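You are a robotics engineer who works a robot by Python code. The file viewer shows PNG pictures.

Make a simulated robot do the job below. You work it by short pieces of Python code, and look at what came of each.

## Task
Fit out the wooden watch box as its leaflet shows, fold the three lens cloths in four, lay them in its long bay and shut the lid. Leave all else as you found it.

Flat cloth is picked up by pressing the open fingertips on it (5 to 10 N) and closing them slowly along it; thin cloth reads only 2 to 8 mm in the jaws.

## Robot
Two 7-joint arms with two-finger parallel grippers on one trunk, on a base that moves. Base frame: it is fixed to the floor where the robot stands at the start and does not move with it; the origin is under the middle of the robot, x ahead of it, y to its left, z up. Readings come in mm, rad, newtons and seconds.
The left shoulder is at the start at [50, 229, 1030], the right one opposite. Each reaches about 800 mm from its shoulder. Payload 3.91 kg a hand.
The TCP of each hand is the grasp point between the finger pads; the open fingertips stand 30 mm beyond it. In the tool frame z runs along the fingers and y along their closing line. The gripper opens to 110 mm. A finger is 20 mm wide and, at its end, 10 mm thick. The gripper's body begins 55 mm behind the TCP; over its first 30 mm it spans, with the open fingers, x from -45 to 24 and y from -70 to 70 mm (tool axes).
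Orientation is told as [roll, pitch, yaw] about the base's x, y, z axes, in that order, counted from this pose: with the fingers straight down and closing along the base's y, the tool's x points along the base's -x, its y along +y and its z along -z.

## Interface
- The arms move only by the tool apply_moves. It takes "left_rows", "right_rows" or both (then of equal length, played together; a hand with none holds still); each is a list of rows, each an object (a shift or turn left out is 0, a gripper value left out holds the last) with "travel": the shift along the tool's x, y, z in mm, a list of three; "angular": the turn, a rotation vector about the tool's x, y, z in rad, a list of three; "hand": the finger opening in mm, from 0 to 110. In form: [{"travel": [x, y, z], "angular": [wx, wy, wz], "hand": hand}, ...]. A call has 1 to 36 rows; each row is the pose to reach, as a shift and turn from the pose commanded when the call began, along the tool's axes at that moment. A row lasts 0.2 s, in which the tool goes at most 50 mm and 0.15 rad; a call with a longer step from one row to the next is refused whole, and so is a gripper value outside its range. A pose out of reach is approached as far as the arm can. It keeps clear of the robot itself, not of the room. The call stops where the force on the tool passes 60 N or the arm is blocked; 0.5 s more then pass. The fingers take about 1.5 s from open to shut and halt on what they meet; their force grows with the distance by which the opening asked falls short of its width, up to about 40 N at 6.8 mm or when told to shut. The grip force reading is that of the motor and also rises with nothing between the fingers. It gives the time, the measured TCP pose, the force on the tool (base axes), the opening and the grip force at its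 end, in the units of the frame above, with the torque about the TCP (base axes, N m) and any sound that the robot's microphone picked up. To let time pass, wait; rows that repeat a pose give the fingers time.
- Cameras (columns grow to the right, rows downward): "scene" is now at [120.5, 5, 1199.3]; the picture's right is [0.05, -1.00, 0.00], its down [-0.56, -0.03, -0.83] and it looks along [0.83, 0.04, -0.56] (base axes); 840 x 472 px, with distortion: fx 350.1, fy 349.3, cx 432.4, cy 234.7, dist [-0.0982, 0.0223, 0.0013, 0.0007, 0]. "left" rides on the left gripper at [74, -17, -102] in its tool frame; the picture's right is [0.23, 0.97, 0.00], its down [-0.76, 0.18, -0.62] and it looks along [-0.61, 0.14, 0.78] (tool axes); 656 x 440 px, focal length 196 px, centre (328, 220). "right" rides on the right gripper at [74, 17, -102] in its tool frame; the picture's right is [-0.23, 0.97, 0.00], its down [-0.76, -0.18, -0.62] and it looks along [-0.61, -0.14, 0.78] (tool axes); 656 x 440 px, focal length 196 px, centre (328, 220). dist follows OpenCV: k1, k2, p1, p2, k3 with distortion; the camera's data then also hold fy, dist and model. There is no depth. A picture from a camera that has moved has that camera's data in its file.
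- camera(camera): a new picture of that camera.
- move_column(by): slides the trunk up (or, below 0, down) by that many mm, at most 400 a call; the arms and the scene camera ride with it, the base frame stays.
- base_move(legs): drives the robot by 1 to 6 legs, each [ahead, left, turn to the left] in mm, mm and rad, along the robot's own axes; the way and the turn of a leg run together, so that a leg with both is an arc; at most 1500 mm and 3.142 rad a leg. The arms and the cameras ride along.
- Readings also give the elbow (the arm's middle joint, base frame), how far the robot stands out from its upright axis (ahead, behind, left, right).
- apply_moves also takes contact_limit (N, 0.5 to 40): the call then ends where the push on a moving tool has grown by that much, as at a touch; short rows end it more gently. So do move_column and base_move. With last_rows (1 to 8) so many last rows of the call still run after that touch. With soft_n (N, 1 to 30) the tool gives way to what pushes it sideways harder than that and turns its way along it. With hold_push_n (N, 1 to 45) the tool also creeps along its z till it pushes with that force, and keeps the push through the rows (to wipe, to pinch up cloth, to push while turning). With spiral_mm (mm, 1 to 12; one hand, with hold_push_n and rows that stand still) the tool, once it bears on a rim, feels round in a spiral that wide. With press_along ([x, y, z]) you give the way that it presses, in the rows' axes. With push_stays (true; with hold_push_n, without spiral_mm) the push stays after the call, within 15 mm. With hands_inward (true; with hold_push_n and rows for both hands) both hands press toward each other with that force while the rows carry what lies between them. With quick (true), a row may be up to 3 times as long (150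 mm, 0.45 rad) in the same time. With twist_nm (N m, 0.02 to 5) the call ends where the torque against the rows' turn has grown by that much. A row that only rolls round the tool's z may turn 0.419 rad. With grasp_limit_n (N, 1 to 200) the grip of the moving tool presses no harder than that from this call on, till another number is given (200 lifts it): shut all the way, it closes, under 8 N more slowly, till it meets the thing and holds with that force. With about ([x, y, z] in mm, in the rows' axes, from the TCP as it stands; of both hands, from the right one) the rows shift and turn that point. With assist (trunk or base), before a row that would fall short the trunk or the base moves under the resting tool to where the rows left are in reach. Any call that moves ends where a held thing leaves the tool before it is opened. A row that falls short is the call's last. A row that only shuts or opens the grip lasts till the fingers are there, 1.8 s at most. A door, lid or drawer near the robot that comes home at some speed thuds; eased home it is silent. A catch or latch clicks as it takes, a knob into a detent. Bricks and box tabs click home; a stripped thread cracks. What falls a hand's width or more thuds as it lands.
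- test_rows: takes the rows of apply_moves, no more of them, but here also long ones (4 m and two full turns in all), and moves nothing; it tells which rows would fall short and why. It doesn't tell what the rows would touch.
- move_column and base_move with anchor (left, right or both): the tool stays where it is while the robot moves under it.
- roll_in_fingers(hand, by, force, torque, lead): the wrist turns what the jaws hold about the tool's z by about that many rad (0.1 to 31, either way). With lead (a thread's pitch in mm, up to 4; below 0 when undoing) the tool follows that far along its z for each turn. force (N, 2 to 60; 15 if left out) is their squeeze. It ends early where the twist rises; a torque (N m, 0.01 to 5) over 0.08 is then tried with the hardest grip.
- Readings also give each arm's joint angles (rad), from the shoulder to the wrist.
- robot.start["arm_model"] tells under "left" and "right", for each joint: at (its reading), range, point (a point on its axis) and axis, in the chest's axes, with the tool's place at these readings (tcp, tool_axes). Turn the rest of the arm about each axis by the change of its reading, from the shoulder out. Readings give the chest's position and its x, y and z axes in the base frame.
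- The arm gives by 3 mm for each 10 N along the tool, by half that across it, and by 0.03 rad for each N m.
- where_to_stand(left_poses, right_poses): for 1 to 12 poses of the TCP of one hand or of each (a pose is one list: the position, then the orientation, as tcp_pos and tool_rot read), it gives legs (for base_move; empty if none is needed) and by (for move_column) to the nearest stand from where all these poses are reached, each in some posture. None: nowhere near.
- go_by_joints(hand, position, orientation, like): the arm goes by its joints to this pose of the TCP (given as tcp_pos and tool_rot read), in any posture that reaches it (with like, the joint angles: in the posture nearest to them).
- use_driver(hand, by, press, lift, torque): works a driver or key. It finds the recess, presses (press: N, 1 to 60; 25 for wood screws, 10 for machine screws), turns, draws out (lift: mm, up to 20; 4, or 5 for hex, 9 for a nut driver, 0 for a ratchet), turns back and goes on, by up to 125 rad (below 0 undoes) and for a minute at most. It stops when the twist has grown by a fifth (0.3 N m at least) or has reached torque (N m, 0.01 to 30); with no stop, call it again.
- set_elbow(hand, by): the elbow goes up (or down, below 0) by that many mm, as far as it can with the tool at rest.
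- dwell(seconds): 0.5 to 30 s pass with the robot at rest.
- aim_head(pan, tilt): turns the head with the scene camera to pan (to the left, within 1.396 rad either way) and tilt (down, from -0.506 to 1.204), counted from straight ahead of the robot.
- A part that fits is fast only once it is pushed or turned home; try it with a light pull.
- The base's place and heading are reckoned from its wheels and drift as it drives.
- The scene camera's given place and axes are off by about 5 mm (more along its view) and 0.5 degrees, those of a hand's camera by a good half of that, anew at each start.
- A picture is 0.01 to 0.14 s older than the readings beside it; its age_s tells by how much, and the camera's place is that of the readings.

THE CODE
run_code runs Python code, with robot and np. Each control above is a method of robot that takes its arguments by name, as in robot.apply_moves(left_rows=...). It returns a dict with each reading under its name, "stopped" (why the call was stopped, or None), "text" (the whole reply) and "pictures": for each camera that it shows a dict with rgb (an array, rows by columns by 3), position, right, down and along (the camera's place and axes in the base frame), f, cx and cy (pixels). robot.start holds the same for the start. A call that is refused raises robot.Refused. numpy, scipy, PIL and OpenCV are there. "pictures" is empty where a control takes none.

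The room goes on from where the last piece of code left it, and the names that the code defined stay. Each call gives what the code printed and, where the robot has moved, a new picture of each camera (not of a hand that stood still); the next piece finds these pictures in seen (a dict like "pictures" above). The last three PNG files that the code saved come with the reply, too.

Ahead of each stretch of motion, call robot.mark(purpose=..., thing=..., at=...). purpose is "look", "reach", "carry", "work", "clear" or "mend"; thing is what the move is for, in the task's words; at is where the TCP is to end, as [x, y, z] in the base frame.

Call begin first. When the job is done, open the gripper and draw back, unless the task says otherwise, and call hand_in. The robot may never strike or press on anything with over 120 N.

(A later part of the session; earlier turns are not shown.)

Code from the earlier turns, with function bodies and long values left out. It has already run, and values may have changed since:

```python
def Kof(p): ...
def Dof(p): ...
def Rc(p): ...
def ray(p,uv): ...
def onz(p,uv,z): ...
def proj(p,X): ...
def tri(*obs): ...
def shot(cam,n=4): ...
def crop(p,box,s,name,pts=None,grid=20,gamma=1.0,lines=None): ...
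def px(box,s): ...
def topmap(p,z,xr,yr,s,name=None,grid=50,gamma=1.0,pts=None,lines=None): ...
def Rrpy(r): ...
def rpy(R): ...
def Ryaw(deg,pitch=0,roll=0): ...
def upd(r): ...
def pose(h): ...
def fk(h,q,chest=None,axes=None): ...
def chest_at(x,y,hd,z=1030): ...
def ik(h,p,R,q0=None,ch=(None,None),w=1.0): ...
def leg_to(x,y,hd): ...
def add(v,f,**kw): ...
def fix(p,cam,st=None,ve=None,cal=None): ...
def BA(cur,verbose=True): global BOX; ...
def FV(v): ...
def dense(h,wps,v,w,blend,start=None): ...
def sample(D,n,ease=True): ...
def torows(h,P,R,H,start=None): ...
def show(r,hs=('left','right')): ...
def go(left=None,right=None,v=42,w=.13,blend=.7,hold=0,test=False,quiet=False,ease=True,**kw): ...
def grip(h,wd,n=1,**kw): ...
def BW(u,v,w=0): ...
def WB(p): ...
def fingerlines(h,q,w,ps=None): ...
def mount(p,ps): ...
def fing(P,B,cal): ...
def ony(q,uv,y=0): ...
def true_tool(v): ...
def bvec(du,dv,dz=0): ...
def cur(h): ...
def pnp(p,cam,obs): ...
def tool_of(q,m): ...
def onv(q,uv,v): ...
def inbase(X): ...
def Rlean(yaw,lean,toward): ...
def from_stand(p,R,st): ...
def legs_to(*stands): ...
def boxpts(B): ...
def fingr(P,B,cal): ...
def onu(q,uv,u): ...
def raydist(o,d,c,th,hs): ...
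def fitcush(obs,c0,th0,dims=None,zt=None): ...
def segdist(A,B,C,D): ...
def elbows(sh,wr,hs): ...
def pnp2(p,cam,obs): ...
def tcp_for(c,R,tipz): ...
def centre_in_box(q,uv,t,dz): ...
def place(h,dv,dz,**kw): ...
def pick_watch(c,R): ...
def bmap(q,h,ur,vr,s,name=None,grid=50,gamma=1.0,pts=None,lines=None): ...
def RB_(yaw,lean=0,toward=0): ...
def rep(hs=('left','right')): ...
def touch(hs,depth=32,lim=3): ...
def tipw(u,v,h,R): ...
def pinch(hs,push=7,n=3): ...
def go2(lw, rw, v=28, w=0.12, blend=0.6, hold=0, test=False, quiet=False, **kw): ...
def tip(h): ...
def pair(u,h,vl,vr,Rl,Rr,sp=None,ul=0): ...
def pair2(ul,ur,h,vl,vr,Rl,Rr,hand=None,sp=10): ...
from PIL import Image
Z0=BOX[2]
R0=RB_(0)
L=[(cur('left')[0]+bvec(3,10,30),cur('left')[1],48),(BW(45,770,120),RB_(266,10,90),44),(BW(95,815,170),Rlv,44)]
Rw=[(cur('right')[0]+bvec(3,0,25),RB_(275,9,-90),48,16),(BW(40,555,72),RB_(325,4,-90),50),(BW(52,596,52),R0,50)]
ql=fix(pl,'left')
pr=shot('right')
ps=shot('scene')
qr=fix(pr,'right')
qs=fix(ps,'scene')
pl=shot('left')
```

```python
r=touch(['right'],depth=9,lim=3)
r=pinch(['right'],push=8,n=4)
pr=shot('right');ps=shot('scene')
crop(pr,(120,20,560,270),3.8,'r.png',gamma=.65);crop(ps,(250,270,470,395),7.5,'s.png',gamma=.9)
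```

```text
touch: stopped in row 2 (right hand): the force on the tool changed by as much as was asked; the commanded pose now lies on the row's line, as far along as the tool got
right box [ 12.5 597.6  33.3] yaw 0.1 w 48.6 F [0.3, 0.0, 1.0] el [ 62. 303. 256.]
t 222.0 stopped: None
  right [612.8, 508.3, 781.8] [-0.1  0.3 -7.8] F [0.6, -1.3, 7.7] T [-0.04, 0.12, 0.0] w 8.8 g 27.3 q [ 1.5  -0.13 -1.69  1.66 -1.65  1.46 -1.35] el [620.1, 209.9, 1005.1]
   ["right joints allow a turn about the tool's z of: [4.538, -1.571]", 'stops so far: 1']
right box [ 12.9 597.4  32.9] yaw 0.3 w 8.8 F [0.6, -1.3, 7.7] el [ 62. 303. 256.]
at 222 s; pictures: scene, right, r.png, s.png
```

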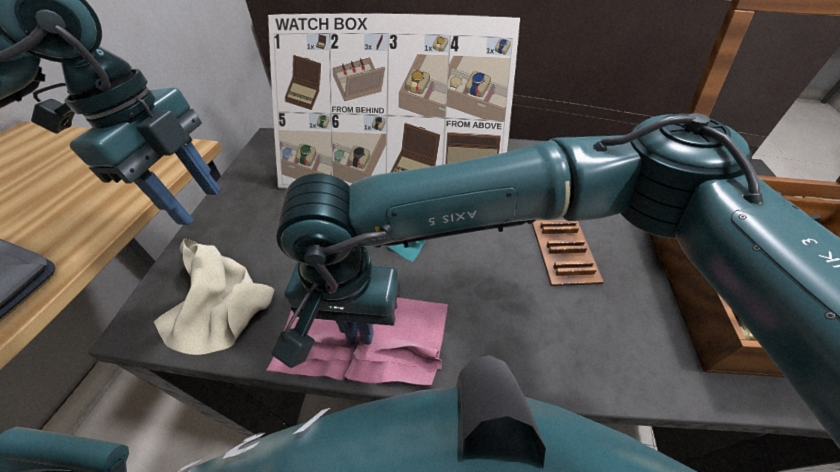

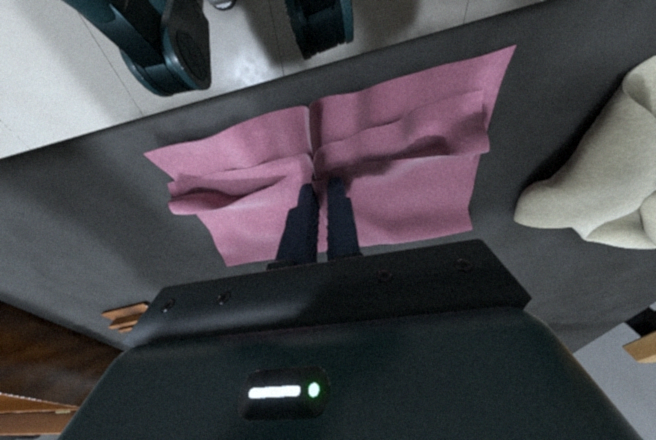

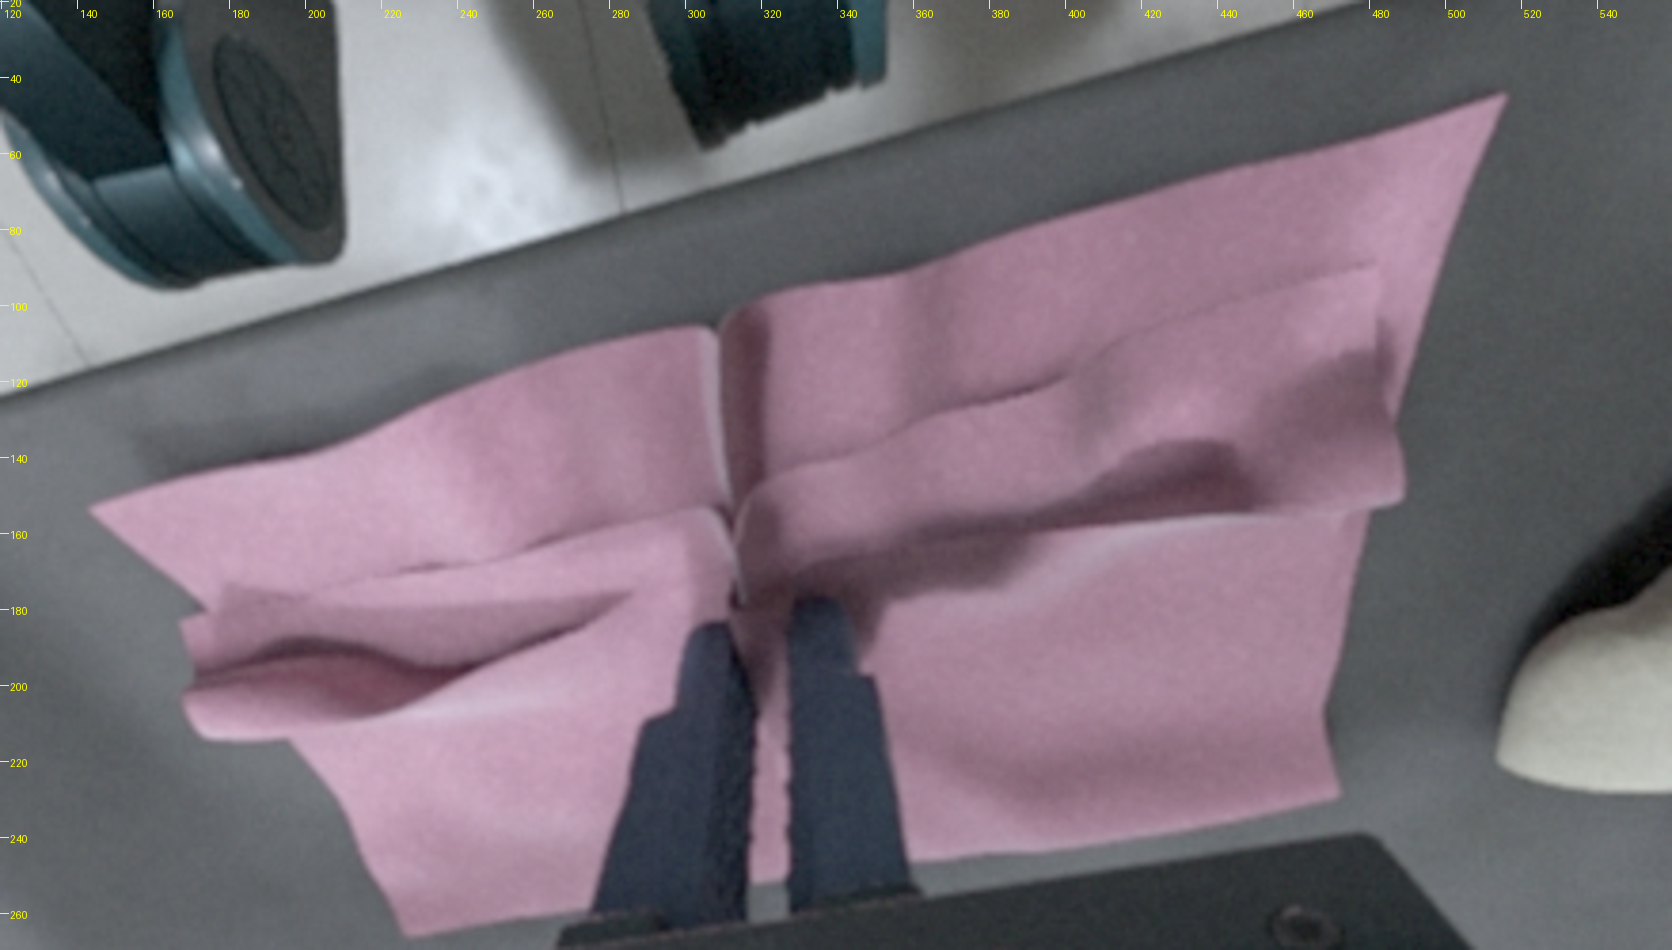

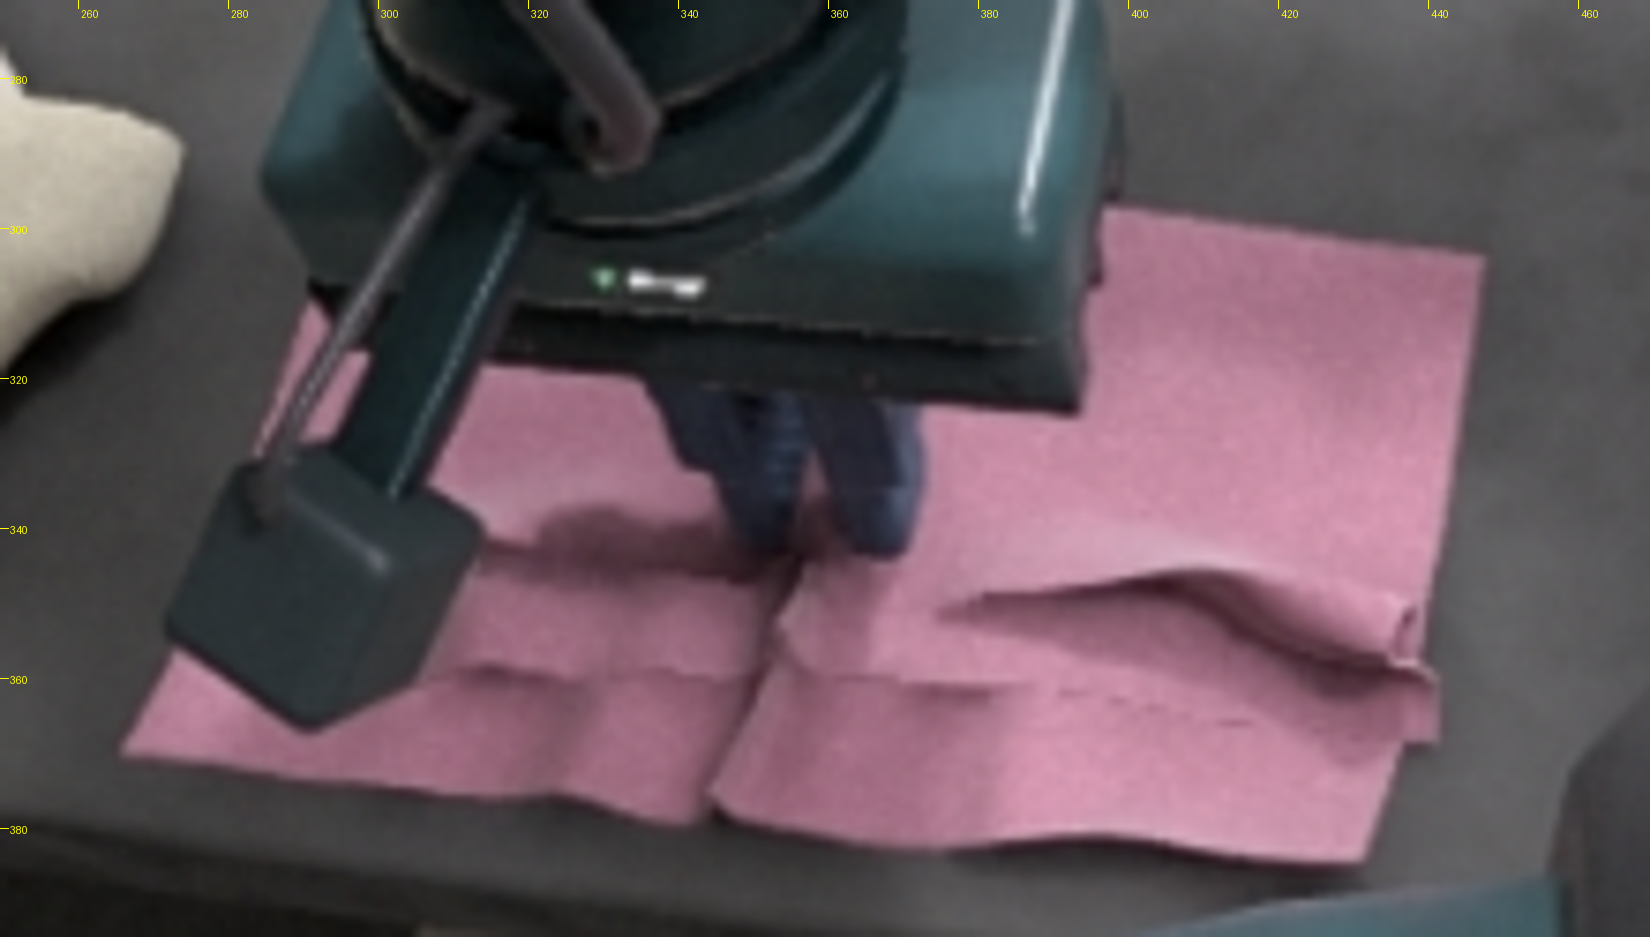

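```python
robot.mark(purpose='work',thing='pink lens cloth',at=[float(x) for x in BW(40,575,190)])
r=go(right=[(BW(14,597,60),R0,0,12),(BW(22,592,130),R0,0,24),(BW(45,570,192),R0,0,28)]);rep(['right'])
pr=shot('right');ps=shot('scene');pl=shot('left')
crop(ps,(270,170,490,380),6,'s.png',gamma=.9);crop(pr,(180,40,480,280),4.5,'r.png',gamma=.7);crop(pl,(180,140,400,270),6,'l.png',gamma=.7)
```

```text
t 224.3 stopped: None
  right [639.9, 476.3, 937.8] [ 0.1 -0.1 -8.2] F [0.0, 0.2, -0.3] T [-0.03, -0.01, -0.01] w 8.8 g 26.0 q [ 1.74 -0.03 -1.42  1.65 -1.39  1.7  -1.44] el [616.0, 179.2, 1084.1]
   ["right joints allow a turn about the tool's z of: [5.061, -1.571]", 'stops so far: 1']
right box [ 44.3 569.5 188.9] yaw 359.9 w 8.8 F [0.0, 0.2, -0.3] el [ 62. 272. 335.]
at 225 s; pictures: scene, right, s.png, r.png, l.png
```

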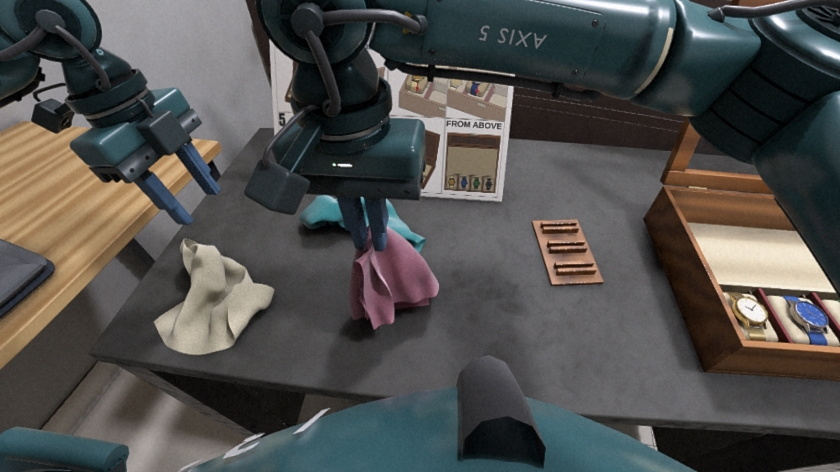

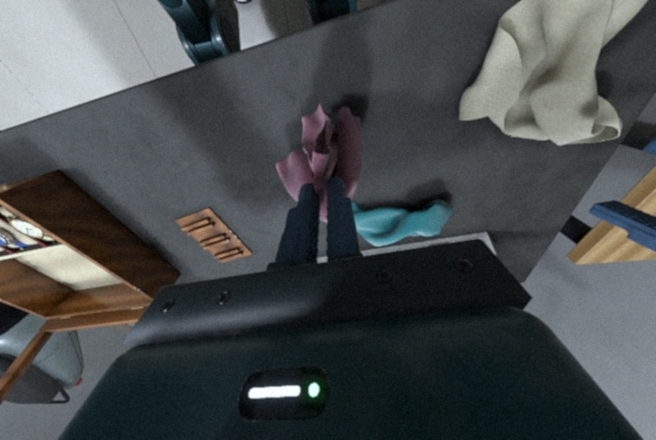

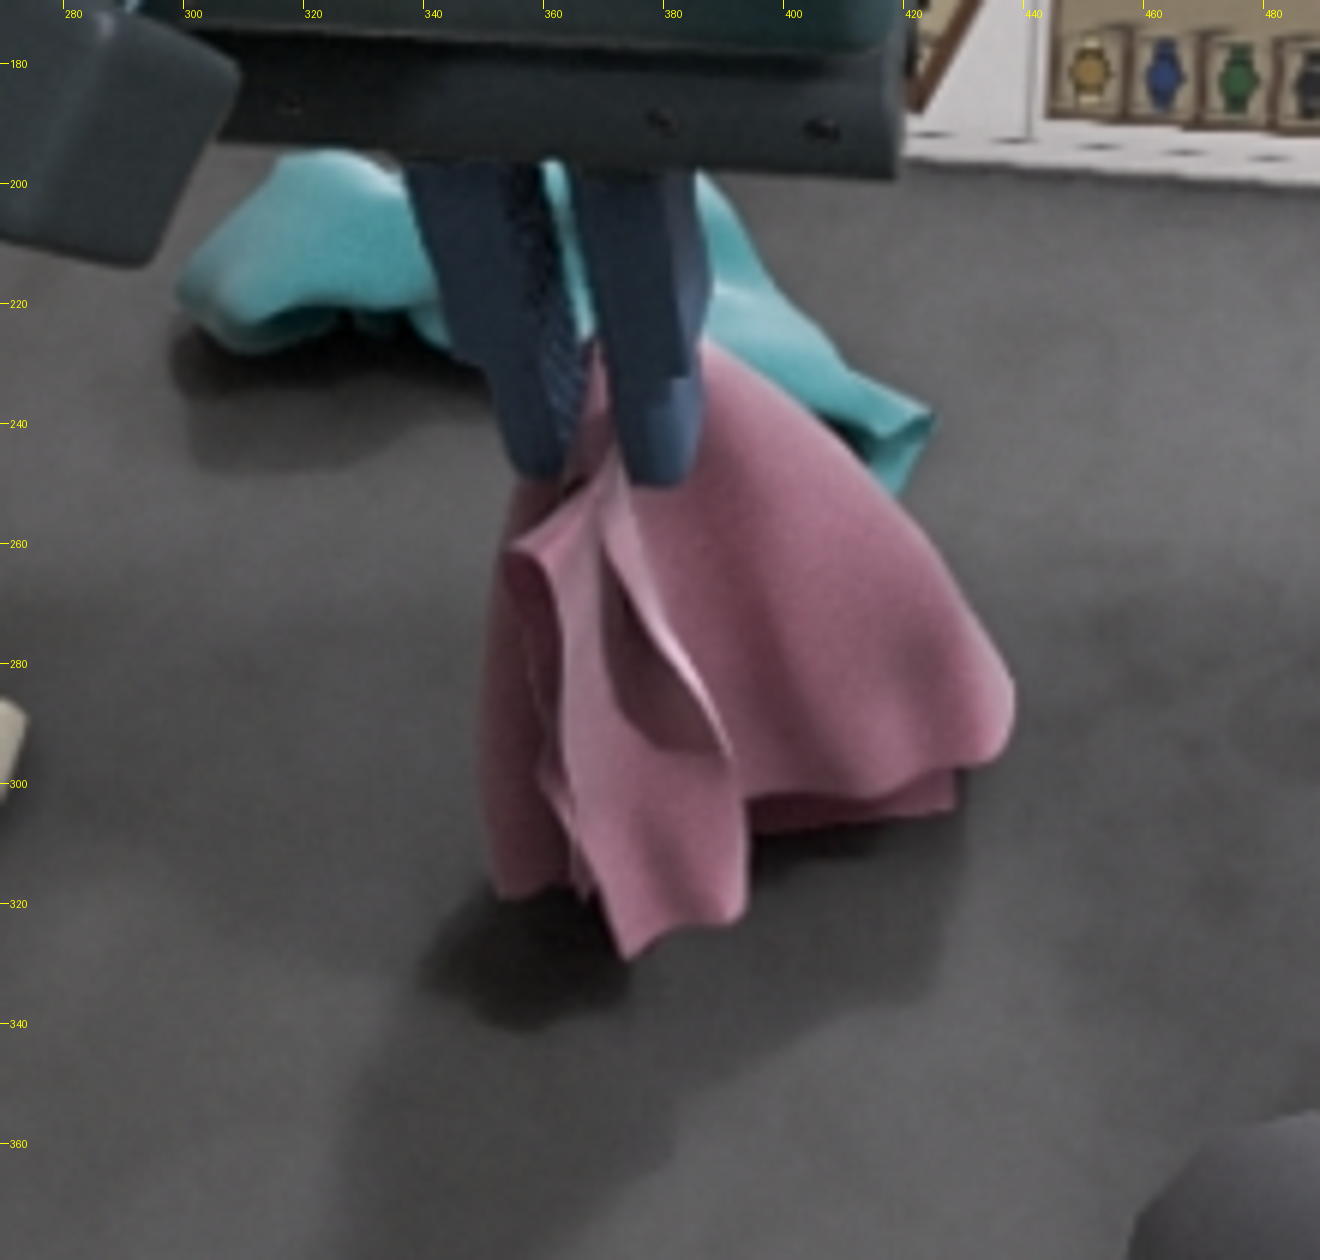

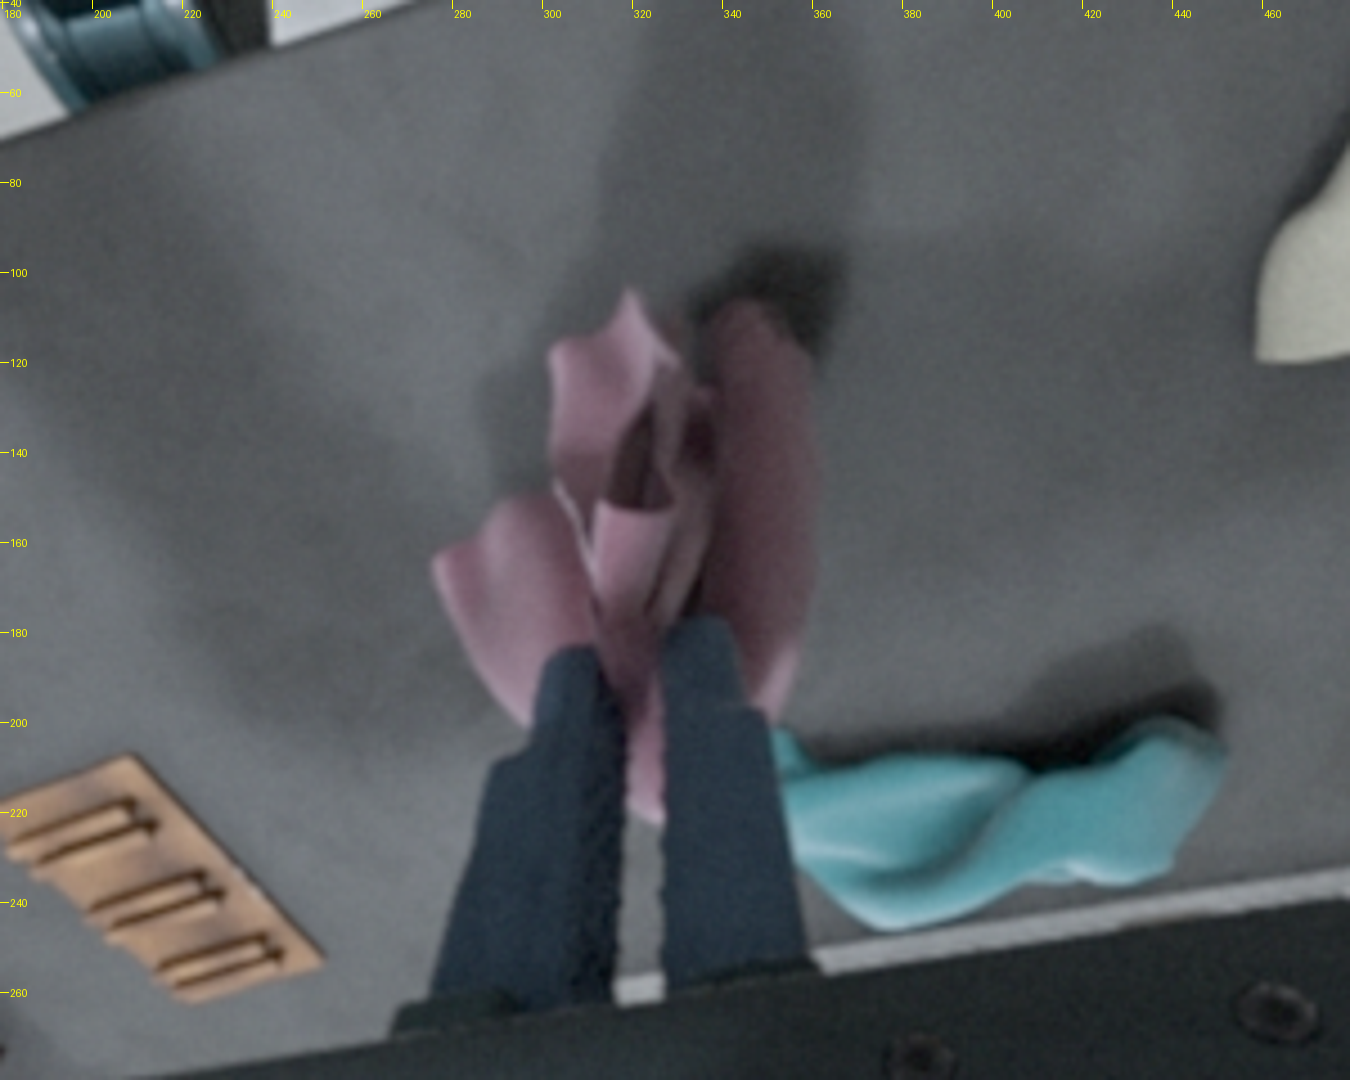

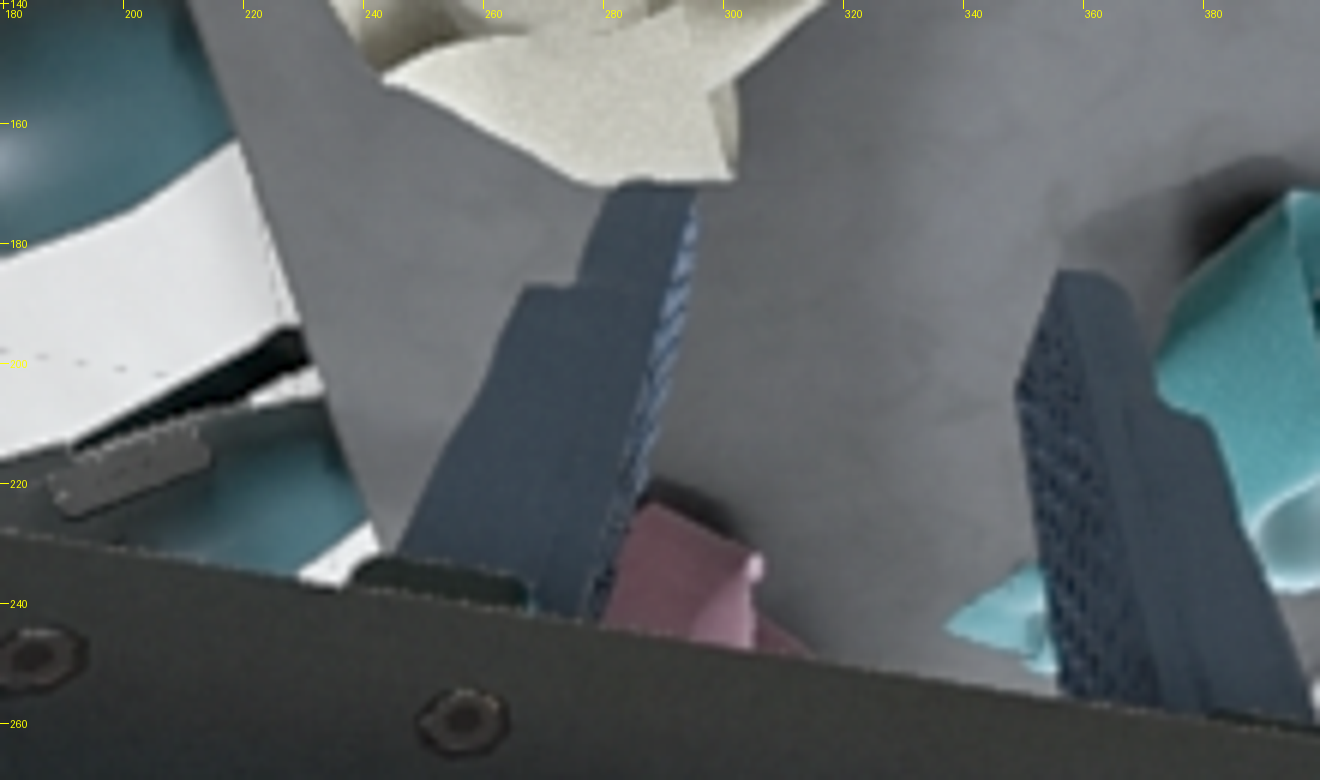

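```python
VS2,VR2,VL2=fix(ps,'scene'),fix(pr,'right'),fix(pl,'left')
R270=RB_(270)
robot.mark(purpose='mend',thing='pink lens cloth',at=[float(x) for x in BW(116,455,40)])
Rw=[(BW(25,510,185),RB_(315),0,30),(BW(8,457,166),R270,0,30),(BW(14,455,146),R270,0,12),(BW(40,455,112),R270,0,14),(BW(98,455,54),R270,0,14),(BW(116,455,41),R270,0,10)]
S=go(right=Rw,w=.11,test=True)
r=go(right=Rw,w=.11);rep(['right'])
pr=shot('right');ps=shot('scene')
crop(ps,(370,200,560,380),6,'s.png',gamma=.9);crop(pr,(120,20,460,280),4.5,'r.png',gamma=.7)
```

```text
29 rows; every row is in reach
t 231.1 stopped: None
  right [694.2, 353.0, 788.0] [  0.2   0.1 -97.9] F [-0.6, -0.2, 3.7] T [-0.01, 0.13, 0.01] w 3.7 g 6.3 q [ 1.56  0.33 -1.72  1.77 -1.61  1.42 -0.13] el [596.0, 72.0, 1023.1]
   ["right joints allow a turn about the tool's z of: [3.142, -2.793]", 'stops so far: 1']
right box [115.3 455.   39.1] yaw 270.1 w 3.7 F [-0.6, -0.2, 3.7] el [ 57. 163. 274.]
at 231 s; pictures: scene, right, s.png, r.png
```

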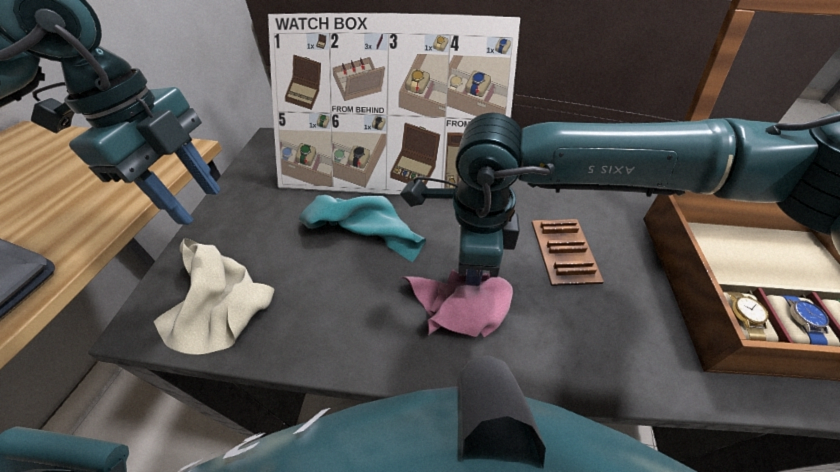

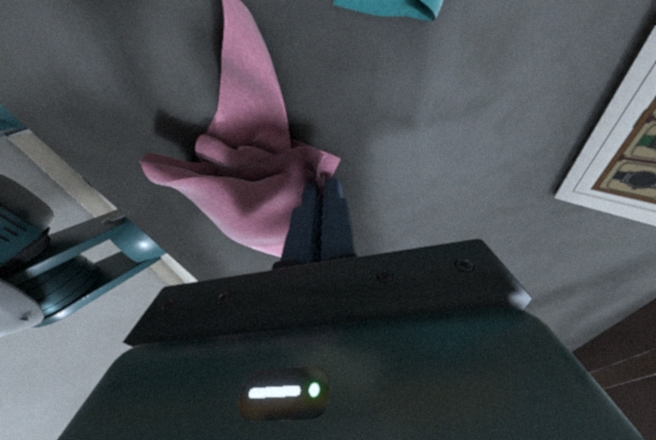

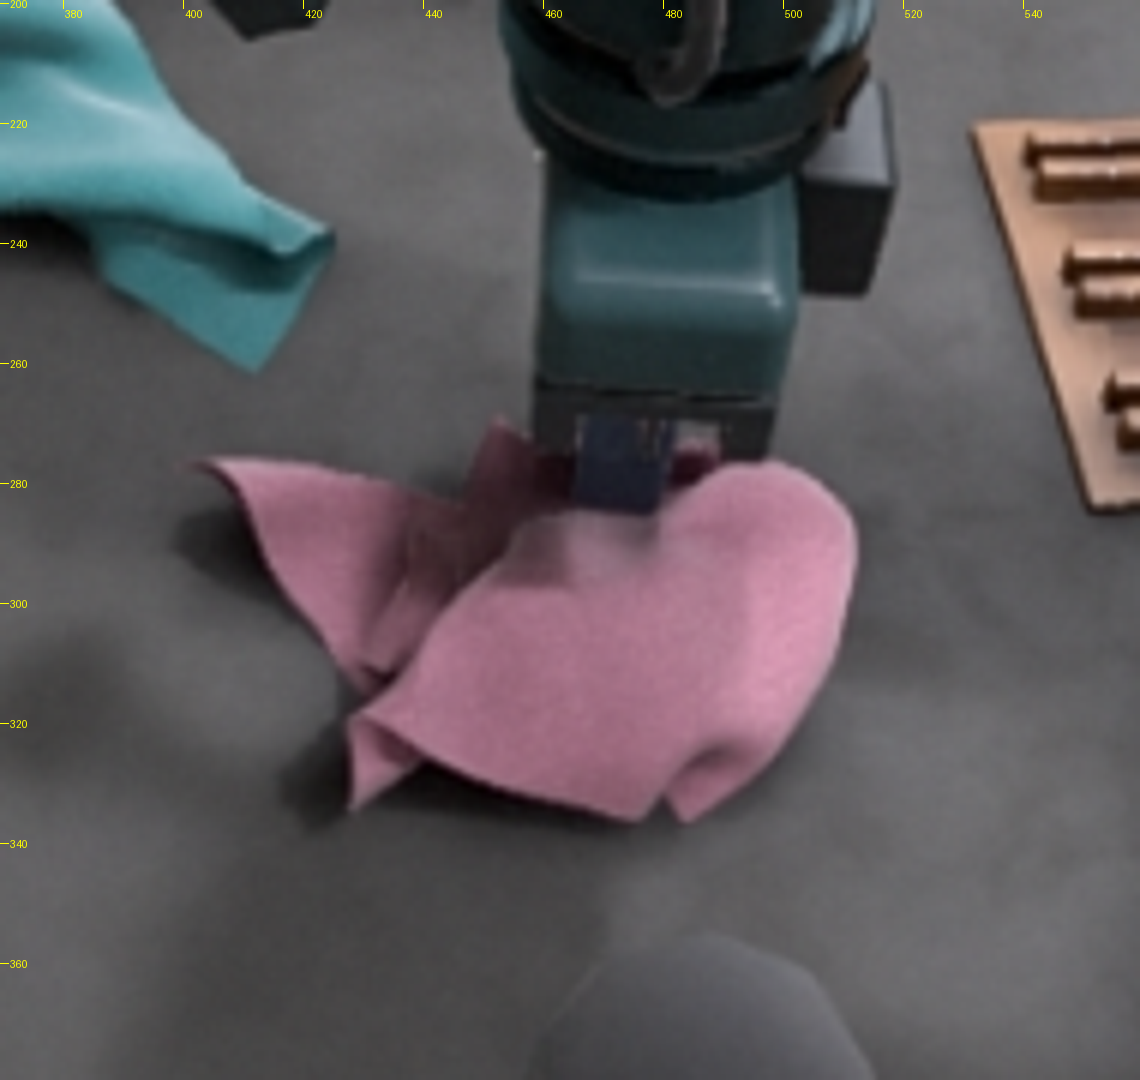

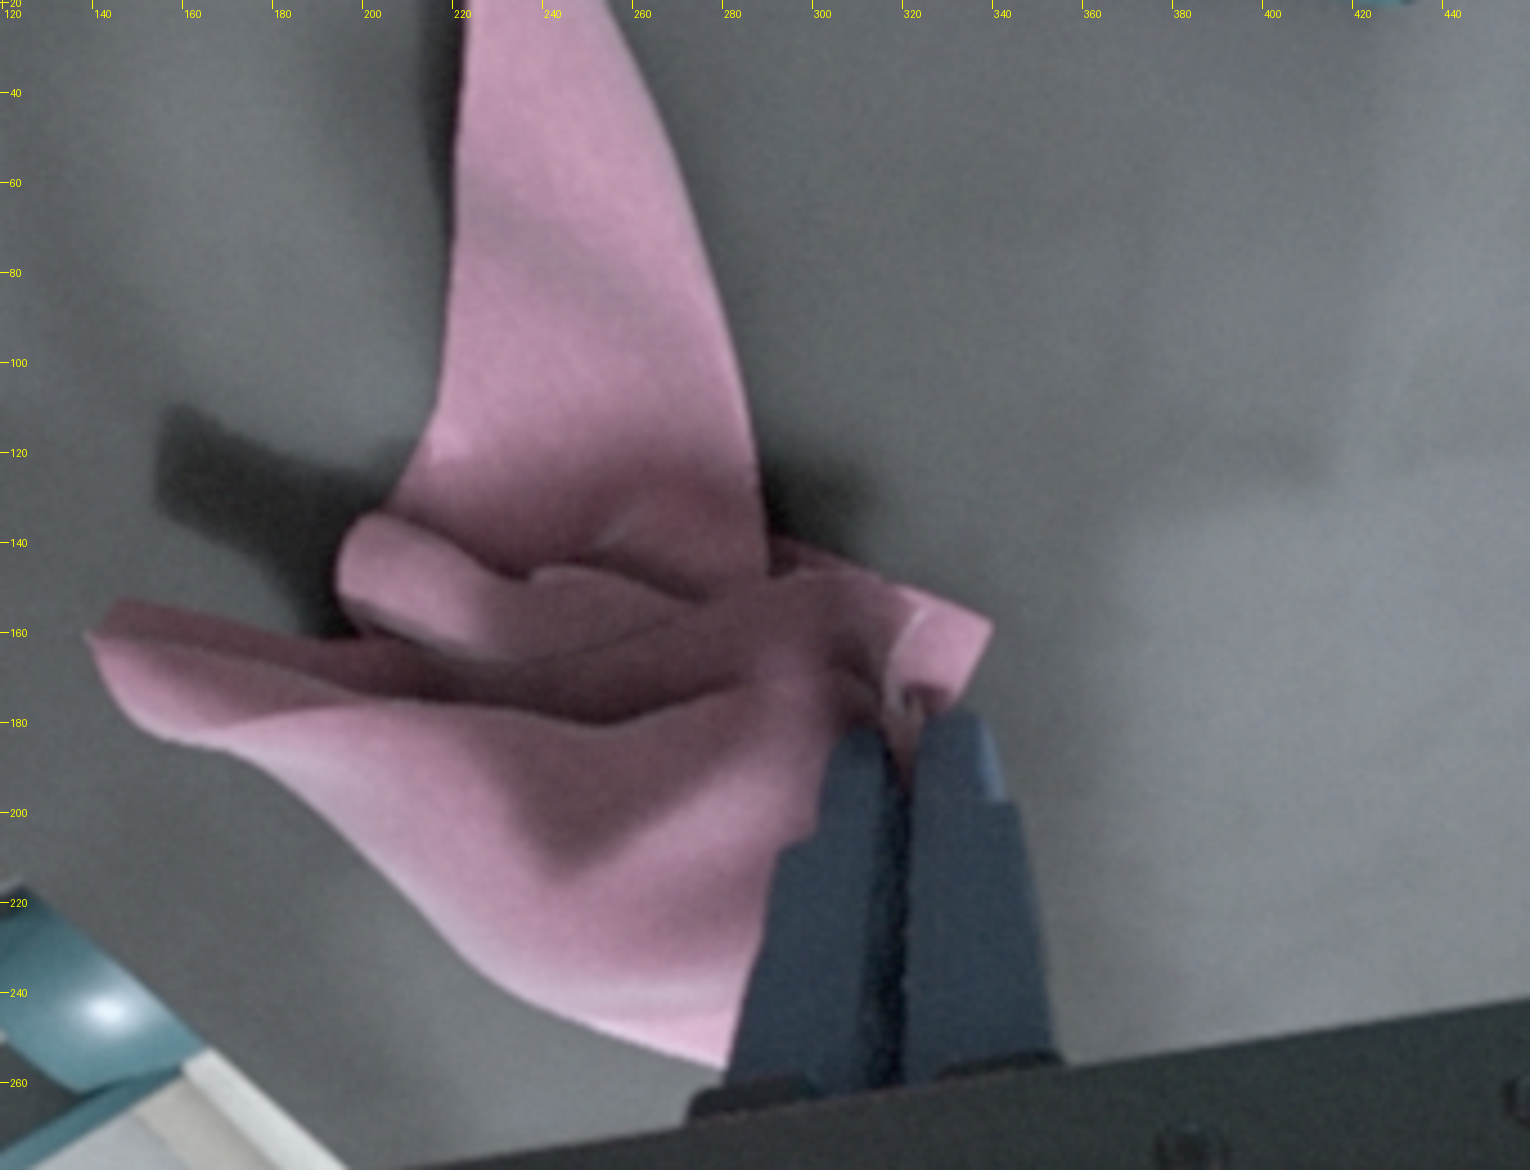

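```python
pr=shot('right',8);ps=shot('scene',8);pl=shot('left',8);qr=fix(pr,'right');qs=fix(ps,'scene');ql=fix(pl,'left')
crop(ps,(390,260,525,345),12,'s.png',gamma=.8,grid=10);crop(pr,(120,0,360,270),5,'r.png',gamma=.55);crop(pl,(220,190,400,270),8,'l.png',gamma=.7)
```

```text
at 231 s; pictures: s.png, r.png, l.png
```

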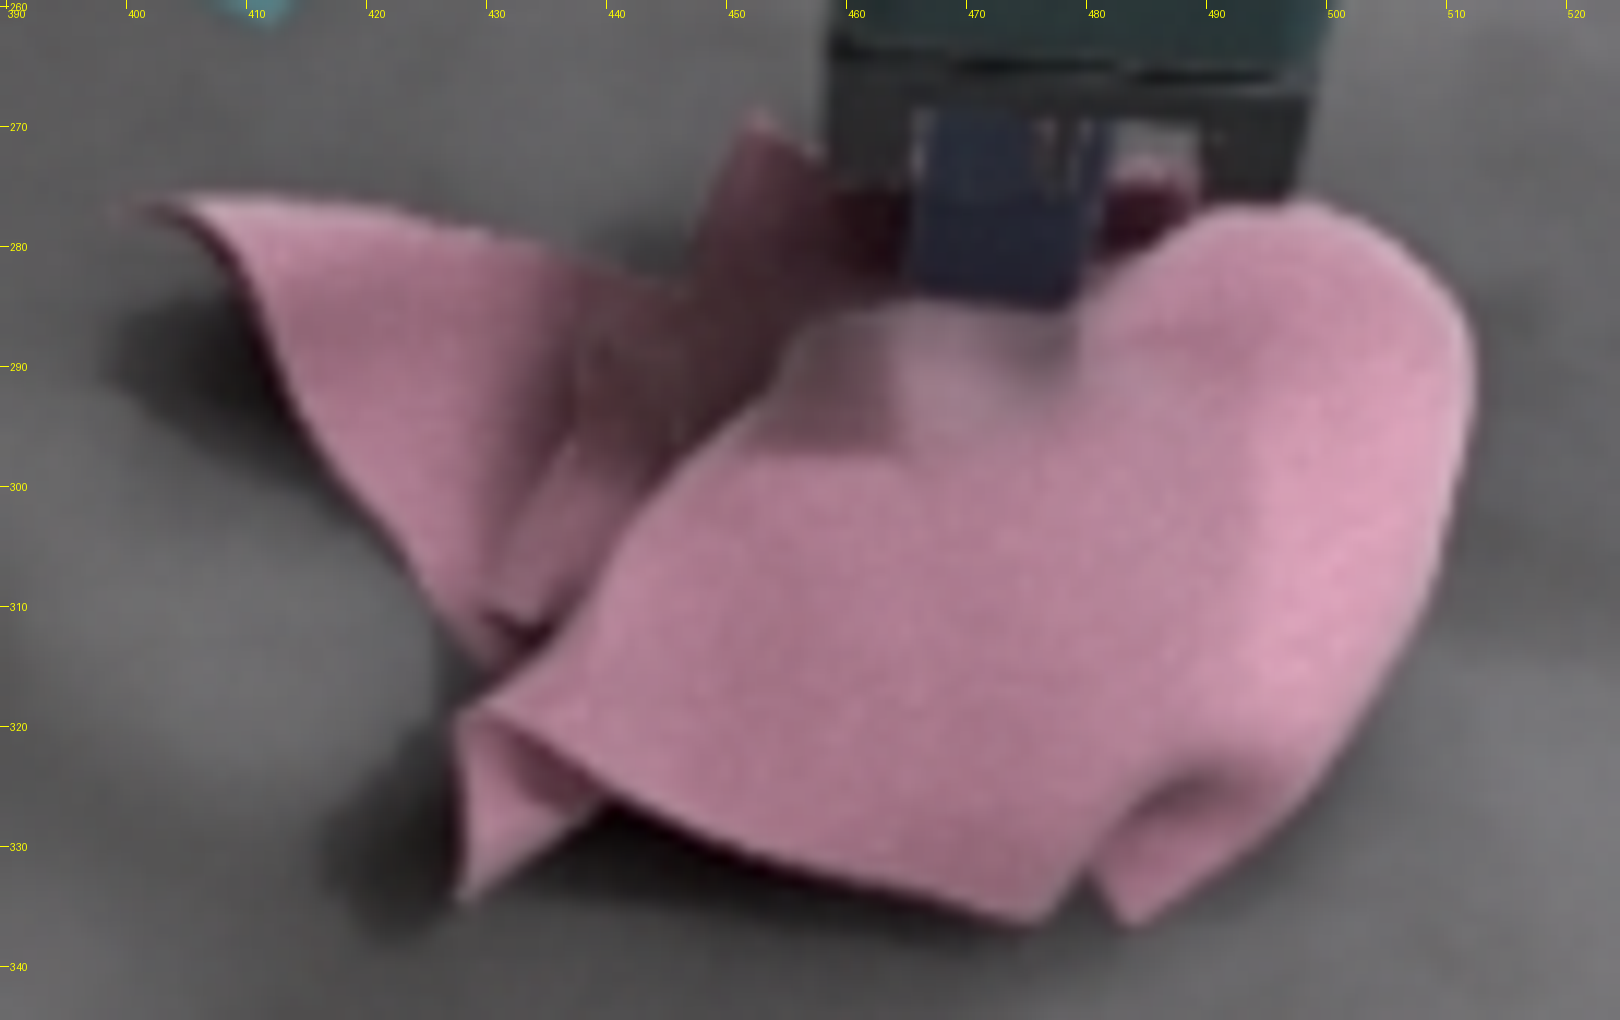

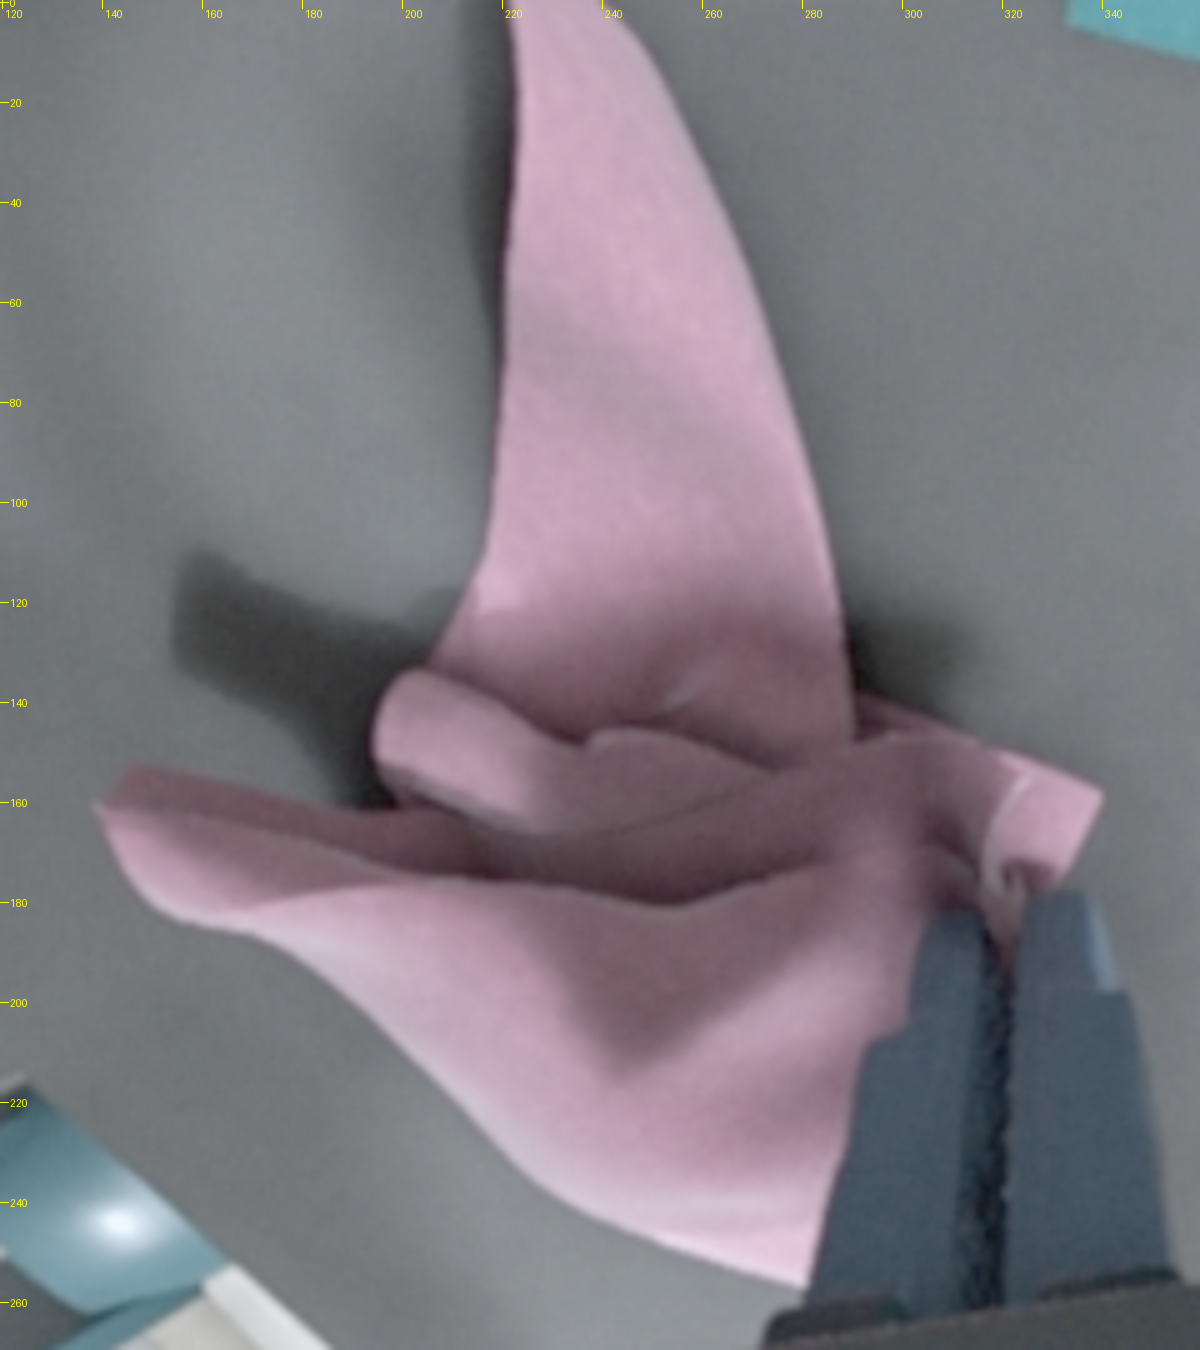

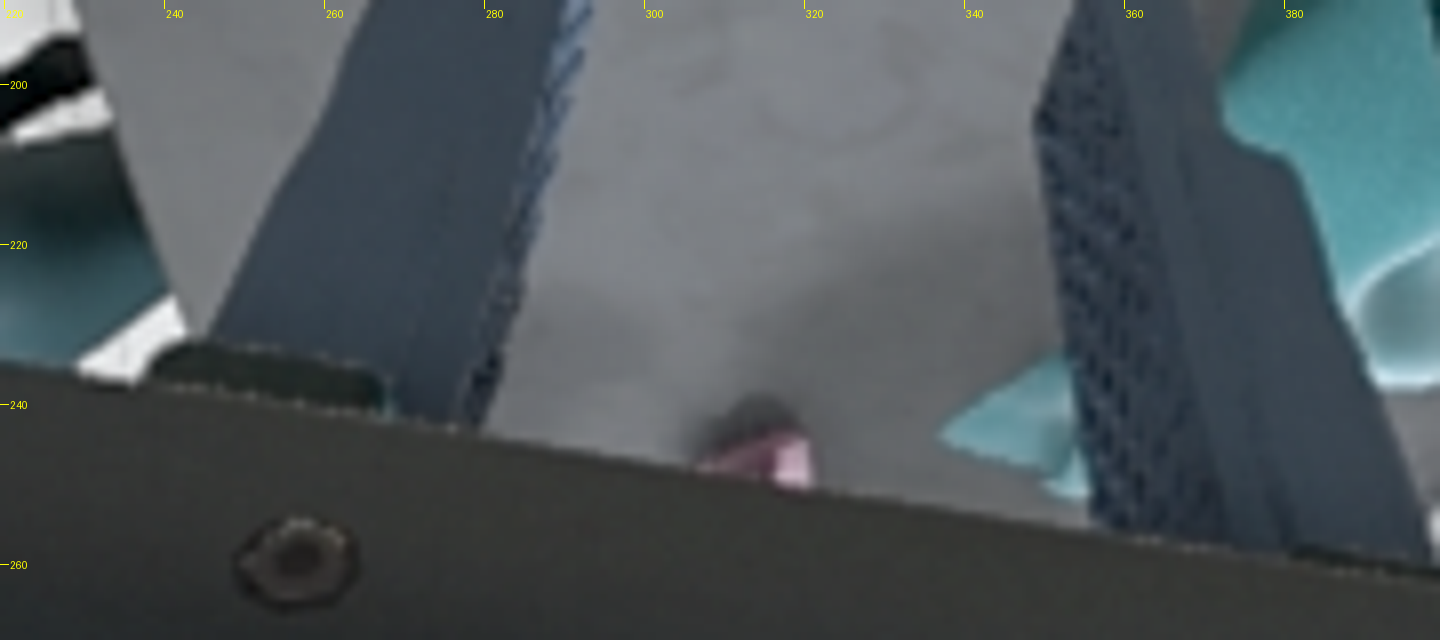

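```python
VS3,VR3,VL3=qs,qr,ql
def T(*obs):
    X,e=tri(*obs);return WB(X).round(1),e.round(1)
print('A',T((qs,(399.3,277)),(ql,(319.5,244))),T((qs,(399.3,277)),(ql,(316,243.5))))
print('B?',T((qs,(428,334.5)),(qr,(139,160))),T((qs,(428,334.5)),(qr,(145,152))))
print('curl',T((qs,(428,319)),(qr,(139,160))),T((qs,(428,319)),(qr,(152,181))))
print('ridge end',T((qs,(452.5,269)),(qr,(340,158.5))))
def epi(qa,uv,qb,hs=(0,10,20,30,40,50)):
    return [tuple(proj(qb,onz(qa,uv,Z0+h))[0].round(0)) for h in hs]
for uv in[(410,283),(415,297),(424,308),(412,275.5),(425,277.5),(440,282)]:
    print(uv,[WB(onz(qs,uv,Z0+h)).round() for h in (0,20)],epi(qs,uv,qr,(0,10,20,30,40)))
```

```text
A (array([101.9, 564. ,  11.1]), array([0.5, 0.5])) (array([ 97. , 564.4,  13.1]), array([3.7, 3.7]))
B? (array([ 13.3, 509.9,  20.3]), array([2.4, 2.4])) (array([ 15.6, 511.4,  15.1]), array([1.2, 1.2]))
curl (array([ 27.5, 511.7,  34. ]), array([2., 2.])) (array([ 27.3, 506.1,  37.2]), array([7.5, 7.5]))
ridge end (array([128.4, 483.1,  11.1]), array([6., 6.]))
(410, 283) [array([101., 549.,  -0.]), array([ 88., 546.,  20.])] [(np.float64(252.0), np.float64(26.0)), (np.float64(234.0), np.float64(32.0)), (np.float64(213.0), np.float64(38.0)), (np.float64(189.0), np.float64(45.0)), (np.float64(161.0), np.float64(53.0))]
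(415, 297) [array([ 78., 538.,   0.]), array([ 66., 536.,  20.])] [(np.float64(222.0), np.float64(66.0)), (np.float64(204.0), np.float64(72.0)), (np.float64(184.0), np.float64(80.0)), (np.float64(162.0), np.float64(88.0)), (np.float64(135.0), np.float64(97.0))]
(424, 308) [array([ 62., 523.,   0.]), array([ 50., 522.,  20.])] [(np.float64(211.0), np.float64(104.0)), (np.float64(195.0), np.float64(111.0)), (np.float64(176.0), np.float64(119.0)), (np.float64(156.0), np.float64(128.0)), (np.float64(132.0), np.float64(139.0))]
(412, 275.5) [array([115., 547.,   0.]), array([101., 545.,  20.])] [(np.float64(279.0), np.float64(21.0)), (np.float64(262.0), np.float64(26.0)), (np.float64(242.0), np.float64(32.0)), (np.float64(219.0), np.float64(39.0)), (np.float64(192.0), np.float64(47.0))]
(425, 277.5) [array([113., 528.,   0.]), array([ 99., 526.,  20.])] [(np.float64(289.0), np.float64(71.0)), (np.float64(275.0), np.float64(77.0)), (np.float64(258.0), np.float64(85.0)), (np.float64(239.0), np.float64(93.0)), (np.float64(217.0), np.float64(103.0))]
(440, 282) [array([107., 505.,   0.]), array([ 94., 504.,  20.])] [(np.float64(293.0), np.float64(118.0)), (np.float64(280.0), np.float64(125.0)), (np.float64(266.0), np.float64(134.0)), (np.float64(250.0), np.float64(143.0)), (np.float64(231.0), np.float64(153.0))]
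at 231 s; pictures: none, as the robot has not moved
```

```python
Rs=RB_(270,55,-90);Rl=RB_(270,8,90)
Rw=[(cur('right')[0]+bvec(0,0,6),R270,24,4),(BW(112,445,100),RB_(270,8,-90),36,30),(BW(80,385,175),Rs,50,30)]
L=[(BW(95,790,168),RB_(264,8,90),44,8),(BW(95,680,150),Rl,44,30),(BW(94,560,100),Rl,44,30),(tipw(94,543,42,Rl),Rl,44,14)]
S=go(left=L,right=Rw,test=True)
for i in range(0,len(S['left'][0]),2): print(i,WB(S['left'][0][i]).round(),WB(S['right'][0][i]).round(),WB(S['right'][0][i]+S['right'][1][i]@[100,17,-113]).round())
```

```text
15 rows; every row is in reach
0 [ 95. 811. 170.] [116. 455.  43.] [133. 555. 156.]
2 [ 95. 794. 168.] [115. 453.  59.] [132. 549. 176.]
4 [ 95. 751. 162.] [112. 445.  93.] [129. 528. 219.]
6 [ 95. 694. 152.] [105. 433. 115.] [122. 494. 253.]
8 [ 95. 639. 133.] [ 98. 420. 132.] [115. 455. 278.]
10 [ 94. 586. 110.] [ 91. 406. 148.] [108. 415. 299.]
12 [ 94. 554.  87.] [ 84. 393. 165.] [101. 374. 315.]
14 [ 94. 547.  72.] [ 80. 385. 175.] [ 97. 350. 322.]
at 231 s; pictures: scene
```

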